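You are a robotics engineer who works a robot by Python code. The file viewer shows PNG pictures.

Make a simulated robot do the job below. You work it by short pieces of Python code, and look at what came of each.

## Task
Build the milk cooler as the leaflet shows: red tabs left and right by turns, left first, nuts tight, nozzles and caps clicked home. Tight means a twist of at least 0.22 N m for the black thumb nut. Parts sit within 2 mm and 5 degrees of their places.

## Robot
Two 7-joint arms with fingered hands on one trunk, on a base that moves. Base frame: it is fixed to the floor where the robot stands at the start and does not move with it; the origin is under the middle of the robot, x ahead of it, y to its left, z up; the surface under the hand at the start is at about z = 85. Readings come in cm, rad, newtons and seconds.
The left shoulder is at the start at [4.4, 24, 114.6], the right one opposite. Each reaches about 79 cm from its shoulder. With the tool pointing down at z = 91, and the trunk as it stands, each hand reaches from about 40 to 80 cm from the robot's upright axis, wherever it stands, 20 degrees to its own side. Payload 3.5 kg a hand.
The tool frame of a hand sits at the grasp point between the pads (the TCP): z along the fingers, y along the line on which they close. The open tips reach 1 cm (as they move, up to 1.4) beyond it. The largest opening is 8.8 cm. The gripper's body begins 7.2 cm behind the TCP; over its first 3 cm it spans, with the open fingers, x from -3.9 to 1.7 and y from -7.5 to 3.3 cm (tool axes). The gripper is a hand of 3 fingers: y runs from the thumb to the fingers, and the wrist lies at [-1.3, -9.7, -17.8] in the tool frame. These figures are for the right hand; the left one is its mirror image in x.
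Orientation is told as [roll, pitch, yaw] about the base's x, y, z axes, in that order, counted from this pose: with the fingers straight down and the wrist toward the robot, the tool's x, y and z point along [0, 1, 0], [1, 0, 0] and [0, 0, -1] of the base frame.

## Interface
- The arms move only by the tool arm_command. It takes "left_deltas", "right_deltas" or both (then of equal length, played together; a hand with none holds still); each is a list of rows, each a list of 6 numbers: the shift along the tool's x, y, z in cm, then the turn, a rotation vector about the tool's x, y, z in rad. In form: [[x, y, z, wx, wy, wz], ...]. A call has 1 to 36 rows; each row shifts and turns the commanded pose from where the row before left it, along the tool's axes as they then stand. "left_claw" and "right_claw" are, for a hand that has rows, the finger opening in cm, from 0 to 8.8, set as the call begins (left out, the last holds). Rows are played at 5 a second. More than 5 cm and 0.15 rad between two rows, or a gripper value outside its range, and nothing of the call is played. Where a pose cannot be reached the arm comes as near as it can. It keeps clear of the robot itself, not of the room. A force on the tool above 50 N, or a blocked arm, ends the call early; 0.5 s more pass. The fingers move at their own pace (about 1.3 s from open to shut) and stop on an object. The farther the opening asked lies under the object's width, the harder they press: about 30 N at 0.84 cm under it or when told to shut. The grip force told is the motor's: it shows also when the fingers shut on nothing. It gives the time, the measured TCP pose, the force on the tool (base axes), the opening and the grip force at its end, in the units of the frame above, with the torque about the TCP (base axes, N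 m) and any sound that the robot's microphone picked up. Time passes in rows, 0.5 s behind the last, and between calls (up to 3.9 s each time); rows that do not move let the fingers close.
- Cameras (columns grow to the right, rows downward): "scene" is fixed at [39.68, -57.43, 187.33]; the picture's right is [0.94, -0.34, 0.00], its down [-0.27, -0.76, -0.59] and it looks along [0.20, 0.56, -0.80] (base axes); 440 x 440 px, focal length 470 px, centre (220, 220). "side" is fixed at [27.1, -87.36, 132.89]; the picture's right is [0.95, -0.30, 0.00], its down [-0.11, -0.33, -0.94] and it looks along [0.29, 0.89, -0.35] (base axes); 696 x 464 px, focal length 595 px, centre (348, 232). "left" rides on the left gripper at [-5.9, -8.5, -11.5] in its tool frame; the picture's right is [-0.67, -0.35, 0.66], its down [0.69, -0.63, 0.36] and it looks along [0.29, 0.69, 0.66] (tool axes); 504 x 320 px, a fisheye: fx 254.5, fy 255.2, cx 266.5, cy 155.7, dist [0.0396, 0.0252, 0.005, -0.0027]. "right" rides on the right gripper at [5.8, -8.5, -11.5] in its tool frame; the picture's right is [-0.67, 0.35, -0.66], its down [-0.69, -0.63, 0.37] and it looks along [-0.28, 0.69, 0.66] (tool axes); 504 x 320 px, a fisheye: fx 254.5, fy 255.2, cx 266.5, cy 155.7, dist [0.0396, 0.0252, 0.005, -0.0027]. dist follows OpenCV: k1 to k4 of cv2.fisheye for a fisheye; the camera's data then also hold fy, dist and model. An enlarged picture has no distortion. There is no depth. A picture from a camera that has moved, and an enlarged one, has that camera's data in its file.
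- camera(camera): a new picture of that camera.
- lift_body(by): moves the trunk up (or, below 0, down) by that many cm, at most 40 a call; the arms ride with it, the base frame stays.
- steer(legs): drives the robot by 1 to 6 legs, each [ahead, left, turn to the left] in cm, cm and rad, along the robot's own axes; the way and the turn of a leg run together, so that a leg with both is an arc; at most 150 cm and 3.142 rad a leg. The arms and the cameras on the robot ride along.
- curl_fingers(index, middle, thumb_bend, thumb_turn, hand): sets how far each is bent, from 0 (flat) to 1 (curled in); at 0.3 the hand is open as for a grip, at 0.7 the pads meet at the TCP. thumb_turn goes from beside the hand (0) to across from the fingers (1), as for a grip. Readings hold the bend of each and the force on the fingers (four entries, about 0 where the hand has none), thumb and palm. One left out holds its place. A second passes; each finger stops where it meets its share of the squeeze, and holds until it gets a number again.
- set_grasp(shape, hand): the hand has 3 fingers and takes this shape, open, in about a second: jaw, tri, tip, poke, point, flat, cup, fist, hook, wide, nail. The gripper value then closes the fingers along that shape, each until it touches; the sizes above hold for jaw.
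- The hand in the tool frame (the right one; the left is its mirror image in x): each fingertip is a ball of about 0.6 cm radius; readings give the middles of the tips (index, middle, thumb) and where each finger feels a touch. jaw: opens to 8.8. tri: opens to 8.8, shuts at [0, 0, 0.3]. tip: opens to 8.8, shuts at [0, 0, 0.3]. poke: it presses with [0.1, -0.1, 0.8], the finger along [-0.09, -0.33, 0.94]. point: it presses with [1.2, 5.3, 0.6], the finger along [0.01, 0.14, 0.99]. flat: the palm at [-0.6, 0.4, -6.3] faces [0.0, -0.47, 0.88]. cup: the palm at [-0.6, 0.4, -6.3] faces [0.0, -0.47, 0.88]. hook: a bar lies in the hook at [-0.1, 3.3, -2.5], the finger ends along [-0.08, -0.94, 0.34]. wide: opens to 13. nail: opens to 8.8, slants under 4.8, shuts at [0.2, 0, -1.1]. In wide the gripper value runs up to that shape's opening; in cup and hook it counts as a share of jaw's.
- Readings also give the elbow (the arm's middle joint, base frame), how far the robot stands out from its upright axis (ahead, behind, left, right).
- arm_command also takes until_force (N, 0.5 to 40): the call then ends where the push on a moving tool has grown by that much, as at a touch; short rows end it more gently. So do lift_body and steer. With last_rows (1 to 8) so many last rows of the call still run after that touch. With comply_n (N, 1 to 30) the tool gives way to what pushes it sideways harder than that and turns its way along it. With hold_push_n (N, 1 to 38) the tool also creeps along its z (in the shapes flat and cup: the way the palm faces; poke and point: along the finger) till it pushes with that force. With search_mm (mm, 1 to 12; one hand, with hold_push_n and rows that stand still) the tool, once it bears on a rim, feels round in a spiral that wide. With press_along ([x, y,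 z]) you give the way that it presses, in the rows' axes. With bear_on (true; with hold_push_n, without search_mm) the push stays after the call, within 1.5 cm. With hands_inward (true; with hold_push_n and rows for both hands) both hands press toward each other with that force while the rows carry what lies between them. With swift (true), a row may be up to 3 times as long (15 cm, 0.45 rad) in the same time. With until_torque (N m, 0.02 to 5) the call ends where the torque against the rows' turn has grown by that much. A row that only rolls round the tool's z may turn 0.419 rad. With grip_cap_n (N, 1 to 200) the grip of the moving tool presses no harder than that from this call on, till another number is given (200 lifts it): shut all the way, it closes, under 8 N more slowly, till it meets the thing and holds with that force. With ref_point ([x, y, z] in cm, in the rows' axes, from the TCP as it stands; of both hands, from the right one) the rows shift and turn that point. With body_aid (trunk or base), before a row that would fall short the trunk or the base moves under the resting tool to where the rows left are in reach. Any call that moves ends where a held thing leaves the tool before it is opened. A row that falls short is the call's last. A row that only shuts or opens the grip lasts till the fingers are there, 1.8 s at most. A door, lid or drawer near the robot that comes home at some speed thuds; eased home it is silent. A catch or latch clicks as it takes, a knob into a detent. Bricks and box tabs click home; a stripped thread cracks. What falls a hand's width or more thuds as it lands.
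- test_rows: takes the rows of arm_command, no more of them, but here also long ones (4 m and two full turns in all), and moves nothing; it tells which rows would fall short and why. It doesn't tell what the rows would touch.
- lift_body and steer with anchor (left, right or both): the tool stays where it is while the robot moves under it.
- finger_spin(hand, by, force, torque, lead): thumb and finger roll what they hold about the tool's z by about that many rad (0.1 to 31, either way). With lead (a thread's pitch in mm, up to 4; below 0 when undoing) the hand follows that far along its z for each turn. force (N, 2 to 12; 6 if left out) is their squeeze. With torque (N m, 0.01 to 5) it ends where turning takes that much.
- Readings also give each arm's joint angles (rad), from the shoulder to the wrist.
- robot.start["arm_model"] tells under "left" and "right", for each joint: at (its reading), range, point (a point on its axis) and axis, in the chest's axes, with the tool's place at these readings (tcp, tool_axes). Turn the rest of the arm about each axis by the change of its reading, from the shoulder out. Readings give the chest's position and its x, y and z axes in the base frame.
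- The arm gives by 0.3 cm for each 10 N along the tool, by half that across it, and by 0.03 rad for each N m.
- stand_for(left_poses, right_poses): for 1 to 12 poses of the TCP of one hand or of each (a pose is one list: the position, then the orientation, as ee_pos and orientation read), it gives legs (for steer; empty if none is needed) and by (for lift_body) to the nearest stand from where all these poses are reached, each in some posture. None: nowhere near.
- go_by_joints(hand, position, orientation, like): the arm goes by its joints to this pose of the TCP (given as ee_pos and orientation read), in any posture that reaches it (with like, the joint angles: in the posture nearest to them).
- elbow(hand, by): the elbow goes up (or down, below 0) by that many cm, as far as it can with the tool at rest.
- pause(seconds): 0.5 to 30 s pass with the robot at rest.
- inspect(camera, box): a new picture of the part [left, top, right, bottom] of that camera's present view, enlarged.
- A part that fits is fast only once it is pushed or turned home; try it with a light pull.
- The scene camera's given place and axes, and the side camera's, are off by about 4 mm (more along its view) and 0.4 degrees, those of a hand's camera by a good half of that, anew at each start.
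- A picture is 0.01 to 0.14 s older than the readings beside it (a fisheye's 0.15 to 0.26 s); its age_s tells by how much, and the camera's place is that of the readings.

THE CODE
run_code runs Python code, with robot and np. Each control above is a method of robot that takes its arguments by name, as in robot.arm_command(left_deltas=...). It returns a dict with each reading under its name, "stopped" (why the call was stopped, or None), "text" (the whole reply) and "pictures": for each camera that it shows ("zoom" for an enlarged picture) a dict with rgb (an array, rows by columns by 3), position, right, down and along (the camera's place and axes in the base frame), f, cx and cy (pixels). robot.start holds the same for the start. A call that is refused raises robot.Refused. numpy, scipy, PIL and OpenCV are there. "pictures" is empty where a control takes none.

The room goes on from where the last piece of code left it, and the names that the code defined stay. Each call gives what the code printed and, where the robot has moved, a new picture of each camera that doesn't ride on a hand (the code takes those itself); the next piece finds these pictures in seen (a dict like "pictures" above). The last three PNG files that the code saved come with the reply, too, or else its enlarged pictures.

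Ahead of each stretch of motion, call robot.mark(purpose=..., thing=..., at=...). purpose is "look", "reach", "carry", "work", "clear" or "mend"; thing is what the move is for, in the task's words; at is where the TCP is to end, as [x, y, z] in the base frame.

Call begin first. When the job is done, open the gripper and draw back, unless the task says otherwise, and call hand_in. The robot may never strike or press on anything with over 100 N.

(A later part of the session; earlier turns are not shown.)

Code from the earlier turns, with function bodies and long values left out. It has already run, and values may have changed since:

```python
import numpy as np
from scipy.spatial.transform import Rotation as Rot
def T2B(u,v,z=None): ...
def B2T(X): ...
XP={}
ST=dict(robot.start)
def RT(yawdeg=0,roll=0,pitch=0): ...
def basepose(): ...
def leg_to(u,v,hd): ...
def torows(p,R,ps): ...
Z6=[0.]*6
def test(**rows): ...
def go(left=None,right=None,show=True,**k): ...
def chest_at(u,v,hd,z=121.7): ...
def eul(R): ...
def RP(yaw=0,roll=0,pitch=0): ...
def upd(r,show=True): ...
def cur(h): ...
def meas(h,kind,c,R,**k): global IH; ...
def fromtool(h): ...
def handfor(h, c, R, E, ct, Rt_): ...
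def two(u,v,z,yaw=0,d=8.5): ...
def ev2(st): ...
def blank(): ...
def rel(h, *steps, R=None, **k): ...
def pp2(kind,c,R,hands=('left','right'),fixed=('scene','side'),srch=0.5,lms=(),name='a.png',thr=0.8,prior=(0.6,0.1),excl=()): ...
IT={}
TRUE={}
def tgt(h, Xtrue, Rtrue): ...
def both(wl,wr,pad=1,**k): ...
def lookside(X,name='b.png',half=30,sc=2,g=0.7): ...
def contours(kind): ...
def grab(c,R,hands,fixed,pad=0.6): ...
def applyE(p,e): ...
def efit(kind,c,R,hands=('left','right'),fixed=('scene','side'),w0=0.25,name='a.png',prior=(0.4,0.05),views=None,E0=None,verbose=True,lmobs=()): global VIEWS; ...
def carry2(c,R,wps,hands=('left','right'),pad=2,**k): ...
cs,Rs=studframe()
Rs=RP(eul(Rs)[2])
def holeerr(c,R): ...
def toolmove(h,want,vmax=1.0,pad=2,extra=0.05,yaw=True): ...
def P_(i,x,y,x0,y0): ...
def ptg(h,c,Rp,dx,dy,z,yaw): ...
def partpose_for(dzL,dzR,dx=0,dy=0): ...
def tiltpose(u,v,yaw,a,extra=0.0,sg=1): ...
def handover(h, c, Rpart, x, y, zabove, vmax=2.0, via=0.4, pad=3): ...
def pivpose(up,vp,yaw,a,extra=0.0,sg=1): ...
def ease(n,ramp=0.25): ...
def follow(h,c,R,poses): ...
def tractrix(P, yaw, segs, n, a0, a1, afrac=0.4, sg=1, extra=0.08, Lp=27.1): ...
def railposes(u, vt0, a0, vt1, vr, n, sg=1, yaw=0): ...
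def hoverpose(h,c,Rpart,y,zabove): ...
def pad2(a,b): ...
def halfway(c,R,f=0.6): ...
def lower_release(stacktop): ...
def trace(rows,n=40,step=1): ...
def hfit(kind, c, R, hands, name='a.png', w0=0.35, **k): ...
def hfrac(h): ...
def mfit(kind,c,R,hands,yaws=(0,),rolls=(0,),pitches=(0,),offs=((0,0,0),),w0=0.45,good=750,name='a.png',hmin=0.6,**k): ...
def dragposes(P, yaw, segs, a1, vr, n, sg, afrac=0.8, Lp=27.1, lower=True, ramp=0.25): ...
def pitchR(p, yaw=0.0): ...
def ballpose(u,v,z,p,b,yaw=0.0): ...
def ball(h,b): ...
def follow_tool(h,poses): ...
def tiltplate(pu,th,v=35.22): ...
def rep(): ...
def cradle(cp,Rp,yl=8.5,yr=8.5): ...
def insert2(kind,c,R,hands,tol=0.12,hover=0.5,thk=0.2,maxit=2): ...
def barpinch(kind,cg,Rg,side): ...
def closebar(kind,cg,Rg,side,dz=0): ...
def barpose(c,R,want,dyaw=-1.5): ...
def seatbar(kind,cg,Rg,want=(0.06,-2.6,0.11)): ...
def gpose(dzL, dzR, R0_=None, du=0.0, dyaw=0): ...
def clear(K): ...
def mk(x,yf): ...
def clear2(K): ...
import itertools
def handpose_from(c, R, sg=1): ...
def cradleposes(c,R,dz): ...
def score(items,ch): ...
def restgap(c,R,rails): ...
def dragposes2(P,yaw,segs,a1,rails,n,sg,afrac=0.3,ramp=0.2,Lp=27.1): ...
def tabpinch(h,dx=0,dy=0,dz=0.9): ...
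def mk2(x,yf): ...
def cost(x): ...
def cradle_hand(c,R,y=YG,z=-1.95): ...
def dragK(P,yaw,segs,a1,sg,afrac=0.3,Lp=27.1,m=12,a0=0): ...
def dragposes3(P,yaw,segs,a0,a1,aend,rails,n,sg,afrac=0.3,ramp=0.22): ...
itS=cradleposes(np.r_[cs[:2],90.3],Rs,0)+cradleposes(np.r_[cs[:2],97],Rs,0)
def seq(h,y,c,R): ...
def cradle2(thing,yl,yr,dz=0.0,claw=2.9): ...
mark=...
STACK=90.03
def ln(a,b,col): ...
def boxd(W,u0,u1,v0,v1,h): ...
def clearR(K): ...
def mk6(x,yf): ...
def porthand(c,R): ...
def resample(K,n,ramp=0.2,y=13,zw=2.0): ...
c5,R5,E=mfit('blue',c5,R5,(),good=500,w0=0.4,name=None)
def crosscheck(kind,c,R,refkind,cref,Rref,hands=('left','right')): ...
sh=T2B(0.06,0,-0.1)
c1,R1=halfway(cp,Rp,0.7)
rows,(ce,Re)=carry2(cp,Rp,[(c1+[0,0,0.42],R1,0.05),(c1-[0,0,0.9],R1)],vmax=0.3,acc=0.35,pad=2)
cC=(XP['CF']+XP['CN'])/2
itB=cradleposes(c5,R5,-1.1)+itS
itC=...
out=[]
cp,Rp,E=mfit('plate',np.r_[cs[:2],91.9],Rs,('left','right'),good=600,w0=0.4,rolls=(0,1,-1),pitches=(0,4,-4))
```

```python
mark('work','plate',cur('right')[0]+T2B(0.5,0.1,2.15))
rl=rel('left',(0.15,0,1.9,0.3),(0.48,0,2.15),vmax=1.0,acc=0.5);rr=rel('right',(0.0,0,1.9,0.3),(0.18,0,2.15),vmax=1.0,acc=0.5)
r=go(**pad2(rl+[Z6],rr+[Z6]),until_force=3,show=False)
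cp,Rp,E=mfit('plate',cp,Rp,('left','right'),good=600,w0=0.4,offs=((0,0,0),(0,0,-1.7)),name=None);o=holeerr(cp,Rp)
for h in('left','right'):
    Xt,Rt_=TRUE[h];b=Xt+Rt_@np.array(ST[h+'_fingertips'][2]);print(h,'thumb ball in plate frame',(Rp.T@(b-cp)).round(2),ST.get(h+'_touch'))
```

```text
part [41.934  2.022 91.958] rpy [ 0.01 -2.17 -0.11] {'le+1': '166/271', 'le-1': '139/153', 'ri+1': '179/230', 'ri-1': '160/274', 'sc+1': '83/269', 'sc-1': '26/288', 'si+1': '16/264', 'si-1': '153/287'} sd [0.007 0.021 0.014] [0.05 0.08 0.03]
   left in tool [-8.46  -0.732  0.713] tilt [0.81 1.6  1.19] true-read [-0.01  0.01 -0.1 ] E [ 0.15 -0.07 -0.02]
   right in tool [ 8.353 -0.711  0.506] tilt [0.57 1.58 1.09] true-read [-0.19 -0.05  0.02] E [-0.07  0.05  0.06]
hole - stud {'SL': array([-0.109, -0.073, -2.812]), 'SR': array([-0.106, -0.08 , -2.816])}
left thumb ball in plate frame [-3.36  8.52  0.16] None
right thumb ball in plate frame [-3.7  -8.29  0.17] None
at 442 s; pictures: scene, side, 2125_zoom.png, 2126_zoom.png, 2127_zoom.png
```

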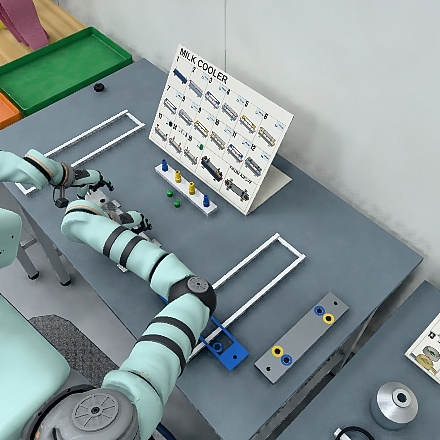

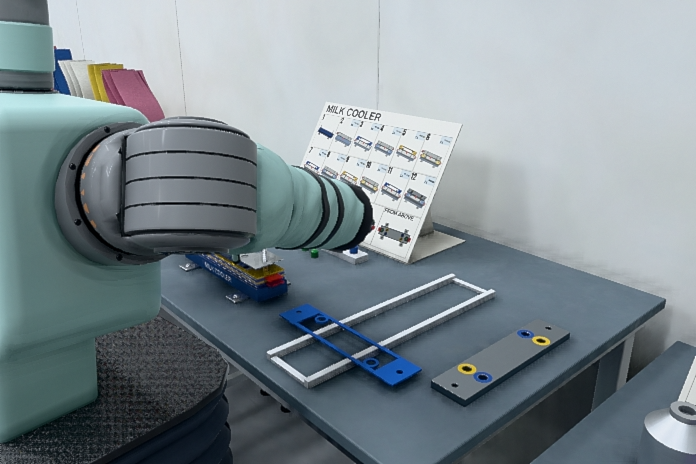

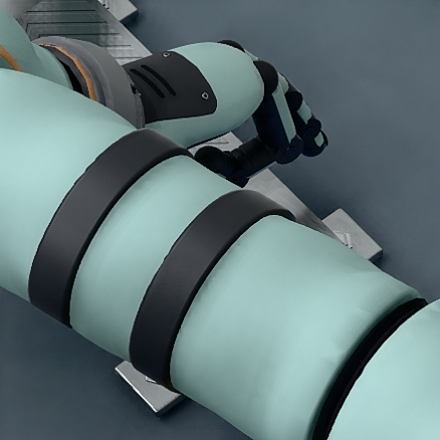

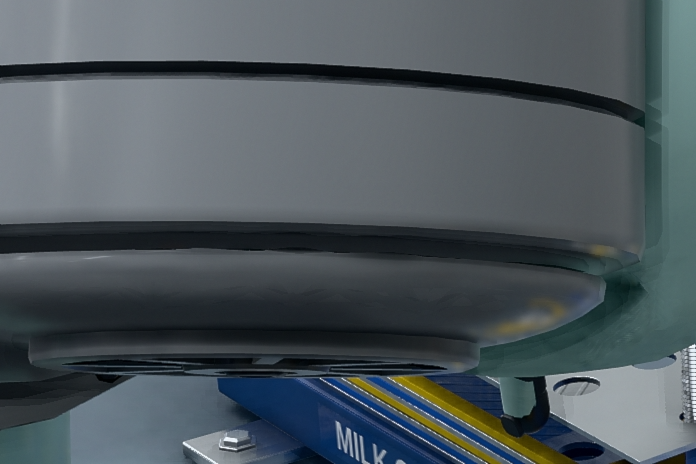

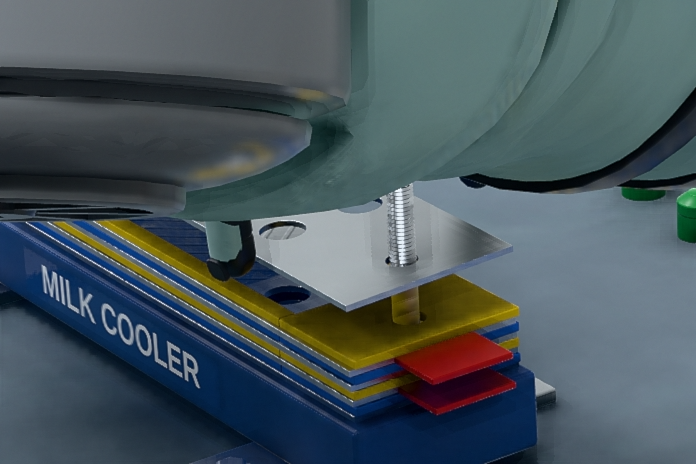

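```python
def steps(h,L):
    X,Rh=cur(h);return torows(X,Rh,[(X+T2B(*p),Rh) for p in L])
rl=steps('left',[(0.03,0,-0.05),(0.08,0.02,-0.1),(0.15,0.06,-0.1),(0.22,0.11,-0.1),(0.29,0.16,-0.1)])+[Z6]
rr=steps('right',[(0.18,0,-0.05),(0.32,0.02,-0.1),(0.40,0.06,-0.1),(0.47,0.11,-0.1),(0.54,0.16,-0.1)])+[Z6]
r=go(left=rl,right=rr,until_force=2.5)
cp,Rp,E=mfit('plate',cp,Rp,('left','right'),good=700,w0=0.4,offs=((0,0,-1.72),(0,0,0),(0,0,-0.85)),rolls=(0,4,-4));o=holeerr(cp,Rp)
```

```text
t 443.7 stopped None {}
  left [43.17 10.55 92.53] rp [-0.014, -0.064] yaw -1.10 F [-0.9 -0.9 -0.2] meanF None M [ 0.   -0.02  0.03] gap 7.28 gf 0.0 ff [0.0, 0.0, 0.0, 0.0, 0.0, 0.1] tips [[0.04, 4.13, 0.31], [0.69, -0.27, -3.99], [-0.02, -4.26, 0.34]] q [ 0.55  1.44 -0.67  2.21  1.07 -1.09  1.26]
  right [43.16 -6.24 92.56] rp [-0.011, -0.069] yaw -1.15 F [ 0.7 -0.1  0. ] meanF None M [-0.02 -0.02  0.02] gap 7.2 gf 0.0 ff [0.0, 0.0, 0.1, 0.0, 0.0, 0.0] tips [[0.04, 4.25, 0.27], [-0.66, -0.3, -3.93], [-0.06, -4.23, 0.18]] q [ 1.35  0.03 -1.24  1.54  1.32 -2.31  2.56]
part [42.061  2.111 90.229] rpy [-0.04  0.11 -0.05] {'le+1': '186/270', 'le-1': '151/156', 'ri+1': '192/230', 'ri-1': '170/272', 'sc+1': '69/269', 'sc-1': '11/288', 'si+1': '12/265', 'si-1': '224/287'} sd [0.007 0.024 0.015] [0.05 0.08 0.04]
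   left in tool [-8.599 -0.984  2.258] tilt [0.82 3.75 1.24] true-read [-0.08  0.17 -0.1 ] E [0.04 0.06 0.08]
   right in tool [ 8.264 -1.301  2.107] tilt [0.57 3.92 1.13] true-read [-0.11  0.08 -0.06] E [-0.05  0.17  0.09]
hole - stud {'SL': array([ 0.007,  0.016, -4.55 ]), 'SR': array([ 0.032,  0.01 , -4.535])}
at 444 s; pictures: scene, side, a.png
```

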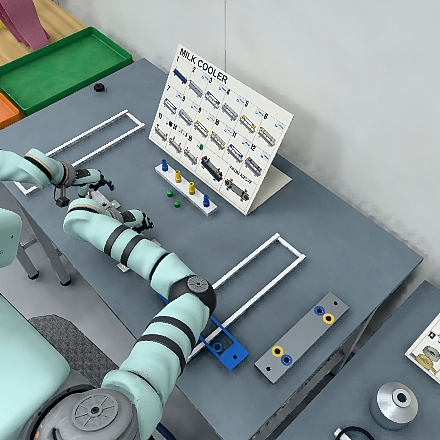

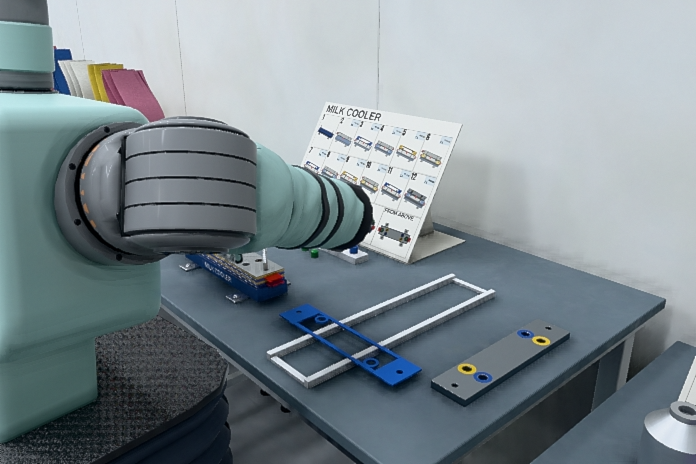

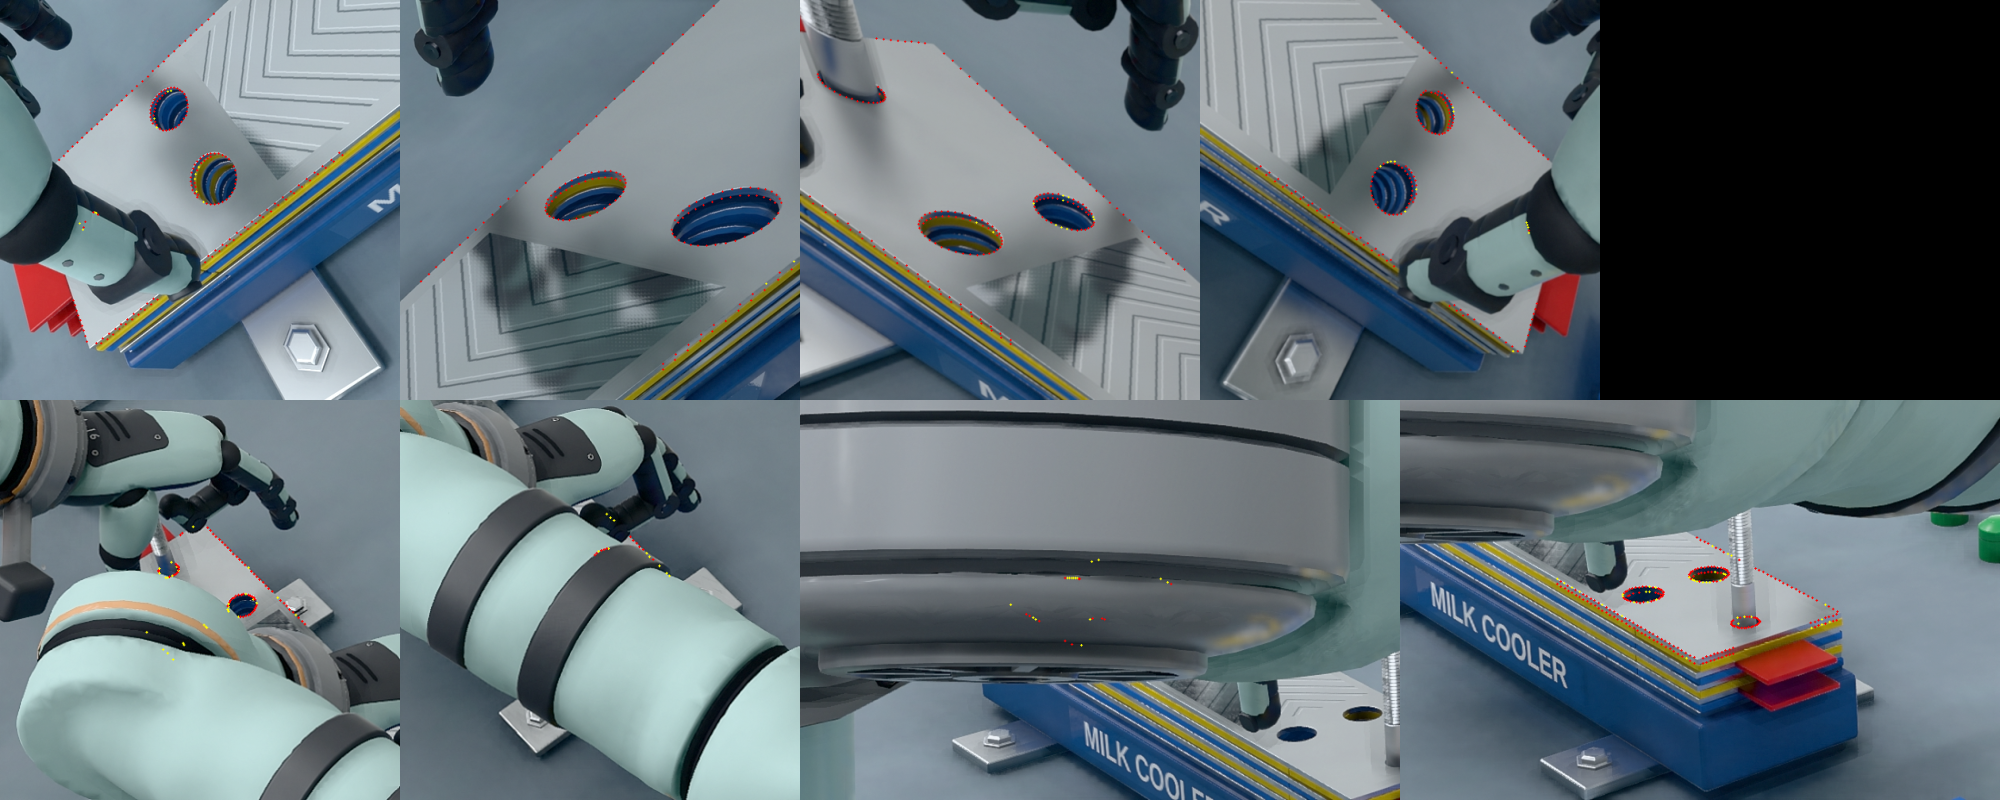

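```python
STACK=90.23
mark('clear','plate',cur('right')[0]+[0,0,4])
r=upd(robot.lift_body(by=4.2),False);print(ST['chest position'],B2T(cur('left')[0]),B2T(cur('right')[0]))
YC=8.8;RB=RP(eul(R5)[2],0,0)
XR,RR=hoverpose('right',c5,RB,-YC,0.9);XL,RL=hoverpose('left',c5,RB,YC,0.9)
mark('reach','blue gasket',XR-[0,0,2.1])
lg=leg_to(-3,-19,13);print(lg)
r=upd(robot.steer(legs=[lg],anchor='both'));print(basepose())
Xl,_=cur('left');Xr,_=cur('right')
rows=both([(Xl+T2B(0,-5,1.8),RL,3),(T2B(41.5,-15,98),RL,4),(XL+[0,0,2.5],RL,2),(XL,RL)],[(Xr+T2B(0,-5,1.8),RR,3),(T2B(41.5,-32.6,98),RR,4),(XR+[0,0,2.5],RR,2),(XR,RR)],pad=2,vmax=3.0)
trace(rows,step=2)
print(test(**rows))
```

```text
[10.77, -21.89, 122.5] [43.21818902 10.61739317 96.86      ] [43.27080137 -6.08923222 96.54      ]
[-4.309509656803496, 6.501246425568089, 0.10704517697793026]
t 447.2 stopped None {}
  left [43.33 10.6  96.71] rp [-0.007, -0.064] yaw -0.87 F [ 1.3  0.5 -0.1] meanF None M [-0.02  0.01  0.01] gap 7.28 gf 0.2 ff [0.1, 0.1, 0.0, 0.1, 0.1, 0.1] tips [[0.04, 4.13, 0.31], [0.69, -0.27, -3.99], [-0.02, -4.26, 0.34]] q [ 0.83  0.96 -0.81  1.93  1.1  -1.37  1.22]
  right [43.21 -6.31 96.56] rp [-0.01, -0.065] yaw -1.04 F [-1.  -0.1 -0.6] meanF None M [0.03 0.01 0.02] gap 7.2 gf 0.0 ff [0.1, 0.0, 0.0, 0.0, 0.0, 0.0] tips [[0.04, 4.25, 0.27], [-0.66, -0.3, -3.93], [-0.06, -4.23, 0.18]] q [ 0.82  0.03 -0.72  1.68  0.78 -2.39  2.  ]
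(array([ -3.14163648, -18.86166006]), np.float64(13.054707329346522))
left [[43.3, 9.8, 97.0], [43.2, 5.1, 98.3], [42.8, -0.7, 98.4], [42.3, -6.4, 98.2], [41.8, -12.1, 98.0], [41.4, -17.2, 95.7], [41.2, -21.2, 91.6], [41.1, -22.7, 88.1], [41.1, -22.8, 87.4]]
right [[43.2, -7.2, 96.9], [43.1, -12.0, 98.2], [42.7, -17.8, 98.3], [42.2, -23.6, 98.2], [41.8, -29.4, 98.0], [41.4, -34.6, 95.8], [41.2, -38.7, 91.7], [41.1, -40.3, 88.1], [41.1, -40.4, 87.4]]
test: every row is in reach
True
at 447 s; pictures: scene, side
```

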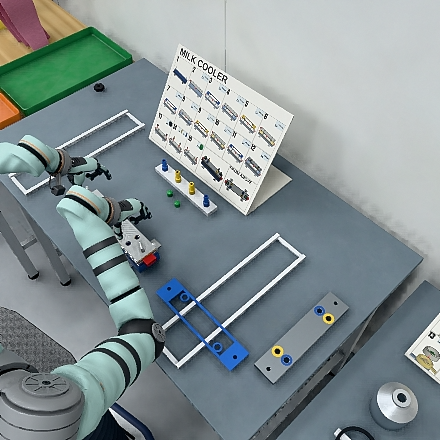

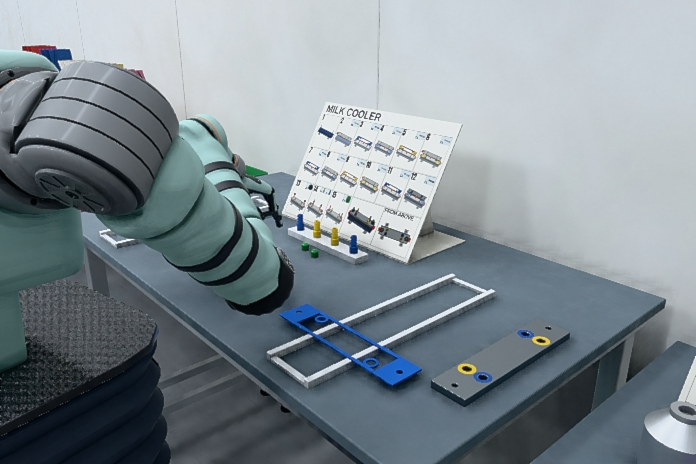

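```python
r=go(**rows,left_claw=5.95,right_claw=5.95,grip_cap_n=10)
print(B2T(ST['left_elbow']),B2T(ST['right_elbow']))
cg,Rg,E=mfit('blue',c5,RB,('left','right'),good=700,w0=0.5)
print(test(left=seq('left',YC,cg,RB)[:2]+torows(*hoverpose('left',cg,RB,YC,-1.3),[hoverpose('left',cg+T2B(0,4,0),RB,YC,11),hoverpose('left',cs+[0,0,2],Rs,YC,0),hoverpose('left',np.r_[cs[:2],90],Rs,YC,0)]),
 right=seq('right',-YC,cg,RB)[:2]+torows(*hoverpose('right',cg,RB,-YC,-1.3),[hoverpose('right',cg+T2B(0,4,0),RB,-YC,11),hoverpose('right',cs+[0,0,2],Rs,-YC,0),hoverpose('right',np.r_[cs[:2],90],Rs,-YC,0)])))
```

```text
t 451.4 stopped None {}
  left [ 40.96 -22.65  87.49] rp [0.005, -0.003] yaw -0.12 F [0.5 0.7 0.2] meanF [ 0.07 -0.05  0.08] M [-0.01 -0.04 -0.03] gap 5.96 gf 0.2 ff [0.0, 0.0, 0.0, 0.0, 0.0, 0.0] tips [[-0.03, 3.6, -0.41], [0.71, -0.25, -3.88], [0.02, -3.67, -0.56]] q [ 1.08  0.08 -1.28  1.47  0.86 -1.7   1.87]
  right [ 40.98 -40.32  87.48] rp [-0.001, -0.001] yaw -0.35 F [-0.4 -0.8  0.6] meanF [-0.09  0.26 -0.21] M [0.   0.   0.04] gap 5.97 gf 0.1 ff [0.0, 0.0, 0.0, 0.0, 0.0, 0.0] tips [[-0.02, 3.64, -0.4], [-0.76, -0.36, -3.9], [0.03, -3.6, -0.48]] q [-0.01  0.67 -0.18  2.22  0.76 -1.7   1.25]
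[ 21.2909185    5.60515741 107.2       ] [  9.82113341 -59.29400845  98.36      ]
part [ 41.13  -31.541  86.501] rpy [-0.01  0.4  -0.12] {'le+1': '156/241', 'le-1': '113/117', 'ri+1': '167/203', 'ri-1': '166/246', 'sc+1': '95/240', 'sc-1': '85/277', 'si+1': '32/237', 'si-1': '217/280'} sd [0.007 0.01  0.012] [0.05 0.09 0.03]
   left in tool [-8.847  0.206  0.841] tilt [-0.21  0.56  0.07] true-read [-0.01 -0.04 -0.12] E [ 0.14 -0.15  0.08]
   right in tool [8.954 0.126 1.113] tilt [0.02 0.47 0.11] true-read [-0.01 -0.17  0.14] E [-0.04 -0.05  0.05]
test: every row is in reach
True
at 451 s; pictures: scene, side, a.png
```

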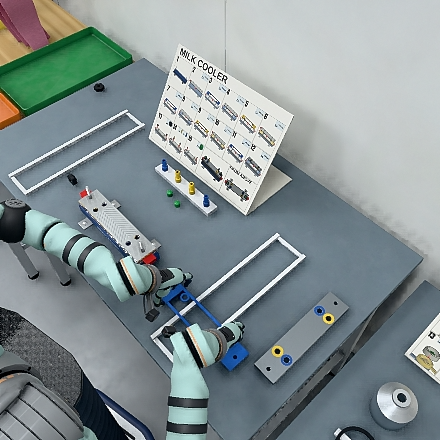

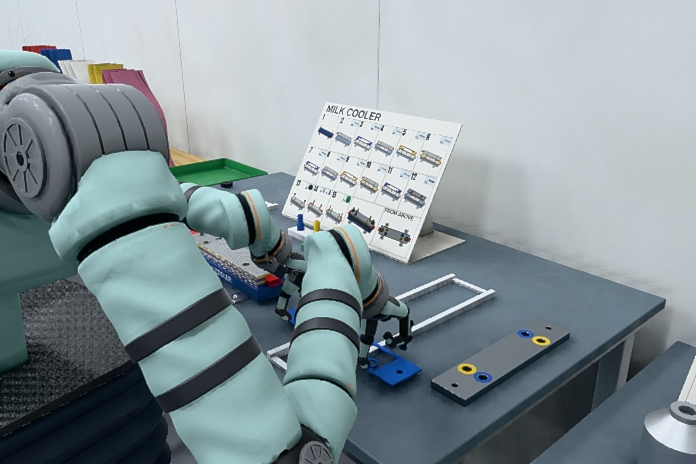

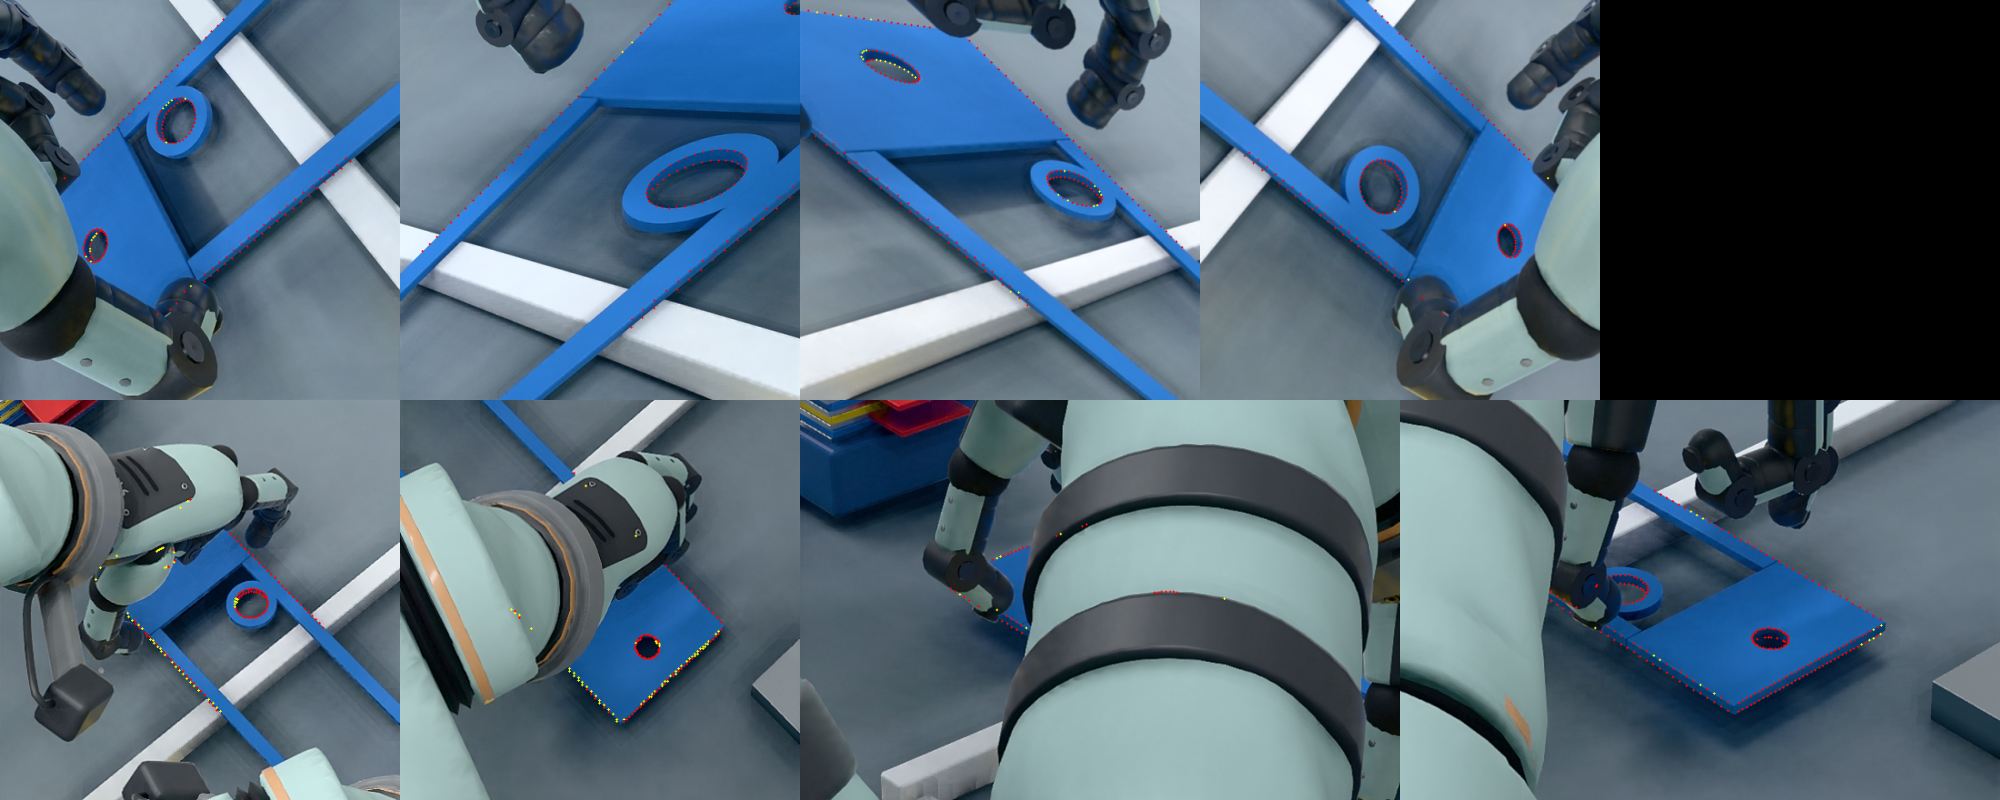

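```python
ok=cradle2('blue gasket',YC,YC,0.07,3.05);print(ok)
if ok:
    cg,Rg,E=mfit('blue',cg+[0,0,2.3],Rg@Rot.from_euler('y',4.5,degrees=True).as_matrix(),('left','right'),good=600,w0=0.45,offs=((0,0,0),(0,0,-0.3),(0,0,0.3),(-0.4,0,0)),name='b.png')
    good=all(ST.get(h+'_touch') and all(ST[h+'_touch']) for h in('left','right')) and abs(IT['left'][0][2]+2.2)<0.3 and abs(IT['right'][0][2]+2.2)<0.3
    if good:
        Rm=Rot.from_rotvec(Rot.from_matrix(Rs@Rg.T).as_rotvec()*0.5).as_matrix()@Rg
        rows,(ce,Re)=carry2(cg,Rg,[(T2B(41.2,-28.5,99.0),Rm,5.5),(np.r_[cs[:2],99.0]+T2B(0,-1.2,0),Rs,2.5),(cs+[0,0,1.0],Rs)],vmax=2.7,acc=0.6)
        trace(rows,step=2)
        if test(**rows):
            r=go(**rows)
            cg,Rg,E=mfit('blue',ce,Re,('left','right'),good=600,w0=0.45);o=holeerr(cg,Rg)
```

```text
t 453.2 stopped stopped in row 4 (right hand): the force on the tool changed by as much as was asked; the commanded pose now lies on the row's line, as far along as the tool got {}
  left [ 41.22 -22.69  85.48] rp [0.005, -0.003] yaw -0.12 F [-0.1 -0.7  0.2] meanF None M [0.01 0.03 0.02] gap 5.96 gf 0.0 ff [0.0, 0.0, 0.0, 0.0, 0.0, 0.0] tips [[-0.03, 3.6, -0.41], [0.71, -0.25, -3.88], [0.02, -3.67, -0.56]] q [ 1.07  0.06 -1.31  1.41  0.81 -1.64  1.86]
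  right [ 41.32 -40.28  85.38] rp [-0.001, 0.001] yaw -0.35 F [ 0.6 -0.6  0.1] meanF None M [-0.01  0.03 -0.01] gap 5.97 gf 0.1 ff [0.0, 0.0, 0.0, 0.1, 0.0, 0.0] tips [[-0.02, 3.64, -0.4], [-0.76, -0.36, -3.9], [0.03, -3.6, -0.48]] q [-0.03  0.65 -0.22  2.17  0.68 -1.62  1.22]
False
at 453 s; pictures: scene, side
```

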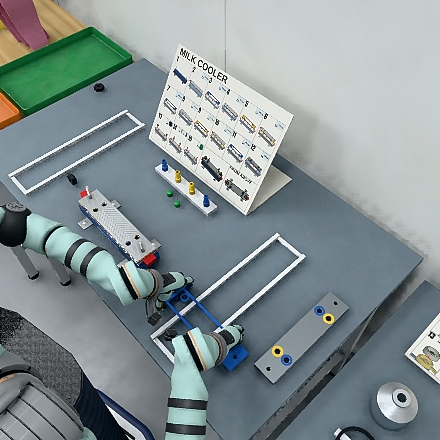

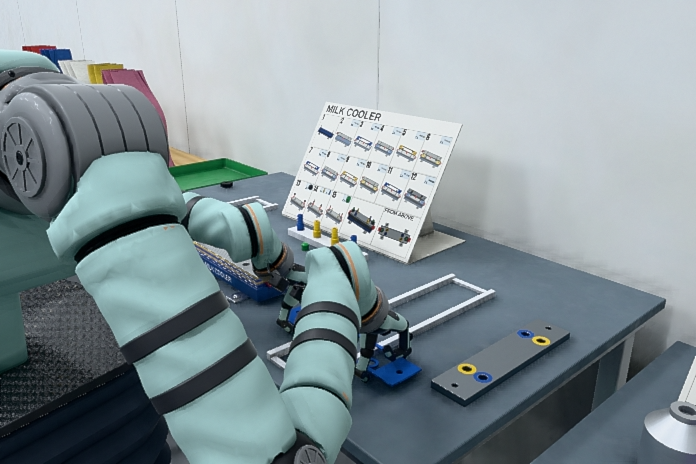

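```python
cg,Rg,E=mfit('blue',cg,Rg,('left','right'),good=600,w0=0.35,name=None)
okp=all(abs(IT[h][0][1])<0.3 and -1.4<IT[h][0][2]<-0.9 for h in('left','right'));print(okp)
if okp:
    dn=[[0,0,0.04,0,0,0],[0,0,0.14,0,0,0],Z6]
    r=go(left=dn,right=dn,left_claw=4.0,right_claw=4.0,grip_cap_n=7)
    mark('carry','blue gasket',cs+T2B(0,-YC,0)-[0,0,4.1])
    up=[Z6,[0,0,-0.3,0,0,0],[0,0,-0.6,0,0,0],[0,0,-0.45,0,0,0],[0,0,-0.15,0,0,0],Z6,Z6]
    r=go(left=up,right=up,left_claw=3.05,right_claw=3.05,grip_cap_n=10)
    cg,Rg,E=mfit('blue',cg+[0,0,2.3],Rg@Rot.from_euler('y',4.5,degrees=True).as_matrix(),('left','right'),good=600,w0=0.45,offs=((0,0,0),(0,0,-0.3),(0,0,0.3),(-0.4,0,0)),name='b.png')
    good=all(ST.get(h+'_touch') and all(ST[h+'_touch']) for h in('left','right')) and abs(IT['left'][0][2]+2.2)<0.3 and abs(IT['right'][0][2]+2.2)<0.3
    if good:
        Rm=Rot.from_rotvec(Rot.from_matrix(Rs@Rg.T).as_rotvec()*0.5).as_matrix()@Rg
        rows,(ce,Re)=carry2(cg,Rg,[(T2B(41.2,-28.5,99.0),Rm,5.5),(np.r_[cs[:2],99.0]+T2B(0,-1.2,0),Rs,2.5),(cs+[0,0,1.0],Rs)],vmax=2.7,acc=0.6)
        trace(rows,step=2)
        if test(**rows):
            r=go(**rows)
            cg,Rg,E=mfit('blue',ce,Re,('left','right'),good=600,w0=0.45);o=holeerr(cg,Rg)
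```

```text
part [ 41.103 -31.539  86.506] rpy [-0.03  0.27 -0.16] {'le+1': '116/240', 'le-1': '94/96', 'ri+1': '126/153', 'ri-1': '121/244', 'sc+1': '86/240', 'sc-1': '82/277', 'si+1': '41/237', 'si-1': '196/280'} sd [0.007 0.011 0.011] [0.05 0.09 0.04]
   left in tool [-8.916  0.021 -1.185] tilt [-0.18  0.44 -0.04] true-read [-0.12  0.07 -0.14] E [ 0.04 -0.   -0.02]
   right in tool [ 8.624 -0.019 -1.15 ] tilt [0.12 0.15 0.11] true-read [-0.24  0.11 -0.  ] E [-0.05  0.12  0.05]
True
t 454.9 stopped stopped in row 3 (right hand): the held thing left the tool; the commanded pose is now the measured one {'left_touch': [[-0.05, 2.42, -1.51], [0.99, 2.08, -1.96], [0.21, -3.33, -2.21]], 'right_touch': [[-0.03, 2.79, -1.51], [-0.73, 0.12, -2.04], [-0.03, -2.99, -1.9]]}
  left [ 41.24 -22.7   85.44] rp [0.006, -0.005] yaw -0.12 F [-0.1 -0.6  0.7] meanF None M [ 0.05 -0.02  0.06] gap 3.13 gf 3.8 ff [2.7, 2.2, 0.0, 0.1, 3.1, 0.1] tips [[-0.05, 2.07, -0.98], [0.76, -0.22, -4.68], [-0.09, -2.28, -1.16]] q [ 1.07  0.06 -1.31  1.41  0.81 -1.64  1.86]
  right [ 41.34 -40.19  85.18] rp [-0.001, 0.001] yaw -0.35 F [-1.6  0.8 -0.1] meanF None M [-0.04  0.02 -0.01] gap 4.32 gf 0.1 ff [2.4, 2.7, 0.0, 0.0, 0.3, 0.0] tips [[-0.03, 2.81, -0.98], [-0.71, -0.49, -3.87], [0.06, -2.65, -1.22]] q [-0.03  0.65 -0.22  2.16  0.68 -1.61  1.22]
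t 461.6 stopped None {'left_touch': [[-0.11, 2.43, -1.61], [0.71, 0.39, -2.05], [0.11, -3.32, -1.86]], 'right_touch': [[-0.02, 2.57, -1.57], [-0.81, 0.34, -1.91], [0.32, -3.23, -1.95]]}
  left [ 41.11 -22.62  86.94] rp [0.007, -0.003] yaw -0.12 F [ 0.5 -1.9 -0.5] meanF [ 0.04 -1.14 -0.29] M [ 0.07  0.06 -0.02] gap 3.01 gf 0.2 ff [5.5, 5.3, 0.1, 0.0, 2.9, 0.1] tips [[-0.03, 2.12, -1.06], [0.68, -0.29, -3.98], [-0.08, -2.27, -1.12]] q [ 1.08  0.07 -1.28  1.45  0.85 -1.69  1.86]
  right [ 41.29 -40.24  86.72] rp [-0.003, -0.001] yaw -0.35 F [-0.4  0.7 -0.7] meanF [-0.02  1.54 -0.05] M [-0.03 -0.03 -0.01] gap 4.19 gf 0.1 ff [0.7, 2.3, 0.0, 0.0, 1.7, 0.0] tips [[0.16, 2.6, -1.08], [-0.77, -0.28, -4.02], [0.36, -2.55, -1.18]] q [-0.02  0.66 -0.19  2.2   0.73 -1.67  1.23]
part [ 40.692 -31.559  88.94 ] rpy [0.86 3.98 0.65] {'le+1': '114/241', 'le-1': '69/73', 'ri+1': '88/109', 'ri-1': '107/243', 'sc+1': '81/239', 'sc-1': '96/279', 'si+1': '61/236', 'si-1': '165/278'} sd [0.007 0.01  0.01 ] [0.05 0.09 0.04]
   left in tool [-8.979 -0.383 -2.108] tilt [0.51 4.12 0.88] true-read [ 0.01  0.05 -0.05] E [-0.04  0.08 -0.01]
   right in tool [ 8.642 -0.447 -2.183] tilt [1.   3.96 0.95] true-read [-0.19  0.03  0.06] E [-0.09  0.1   0.06]
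left [[41.1, -22.5, 87.5], [41.3, -21.6, 90.3], [41.6, -19.6, 94.7], [41.9, -14.9, 96.9], [42.0, -9.6, 96.9], [42.2, -4.3, 96.9], [42.4, 1.0, 96.9], [42.5, 6.1, 96.9], [42.6, 9.7, 96.1], [42.6, 10.8, 94.2], [42.6, 11.0, 93.7]]
right [[41.3, -40.1, 87.3], [41.5, -39.2, 90.1], [41.7, -37.2, 94.6], [41.9, -32.6, 96.8], [42.1, -27.3, 96.9], [42.3, -22.0, 96.9], [42.4, -16.7, 96.9], [42.6, -11.5, 96.9], [42.7, -7.9, 96.1], [42.7, -6.8, 94.2], [42.7, -6.6, 93.7]]
test: every row is in reach
t 467.1 stopped None {'left_touch': [[-0.03, 2.42, -1.56], [0.87, 0.64, -1.99], [0.07, -3.26, -2.05]], 'right_touch': [[-0.01, 2.49, -1.59], [-0.79, 0.28, -2.01], [0.34, -3.27, -2.0]]}
  left [42.74 10.87 93.48] rp [-0.01, -0.075] yaw -0.70 F [ 0.2 -0.4 -0.8] meanF [-0.01 -1.15 -0.44] M [ 0.03  0.06 -0.02] gap 2.98 gf 0.0 ff [3.7, 3.0, 0.0, 0.1, 2.3, 0.0] tips [[-0.08, 2.13, -1.01], [0.76, -0.34, -3.96], [-0.09, -2.26, -1.21]] q [ 0.8   0.98 -0.89  1.92  1.   -1.26  1.23]
  right [42.61 -6.47 93.65] rp [-0.018, -0.068] yaw -0.81 F [-0.6  0.1 -0.2] meanF [-0.13  1.21 -0.04] M [-0.03 -0.05  0.  ] gap 4.17 gf 0.1 ff [0.6, 1.4, 0.0, 0.1, 0.9, 0.0] tips [[-0.04, 2.62, -1.08], [-0.73, -0.32, -3.98], [0.41, -2.73, -1.19]] q [ 0.73  0.   -0.73  1.66  0.62 -2.28  1.89]
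part [41.982  2.119 95.704] rpy [-0.16  0.36 -0.23] {'le+1': '107/240', 'le-1': '66/72', 'ri+1': '63/111', 'ri-1': '105/243', 'sc+1': '71/240', 'sc-1': '131/280', 'si+1': '4/228', 'si-1': '105/272'} sd [0.008 0.014 0.015] [0.05 0.1  0.04]
   left in tool [-8.959 -0.411 -2.128] tilt [0.6  4.61 0.63] true-read [-0.06  0.17  0.02] E [ 0.1   0.18 -0.  ]
   right in tool [ 8.586 -0.46  -2.178] tilt [0.97 4.16 0.68] true-read [-0.16 -0.05  0.07] E [-0.08  0.16  0.03]
hole - stud {'SL': array([-0.036,  0.025,  0.901]), 'SR': array([-0.082,  0.018,  0.962])}
at 467 s; pictures: scene, side, b.png, a.png
```

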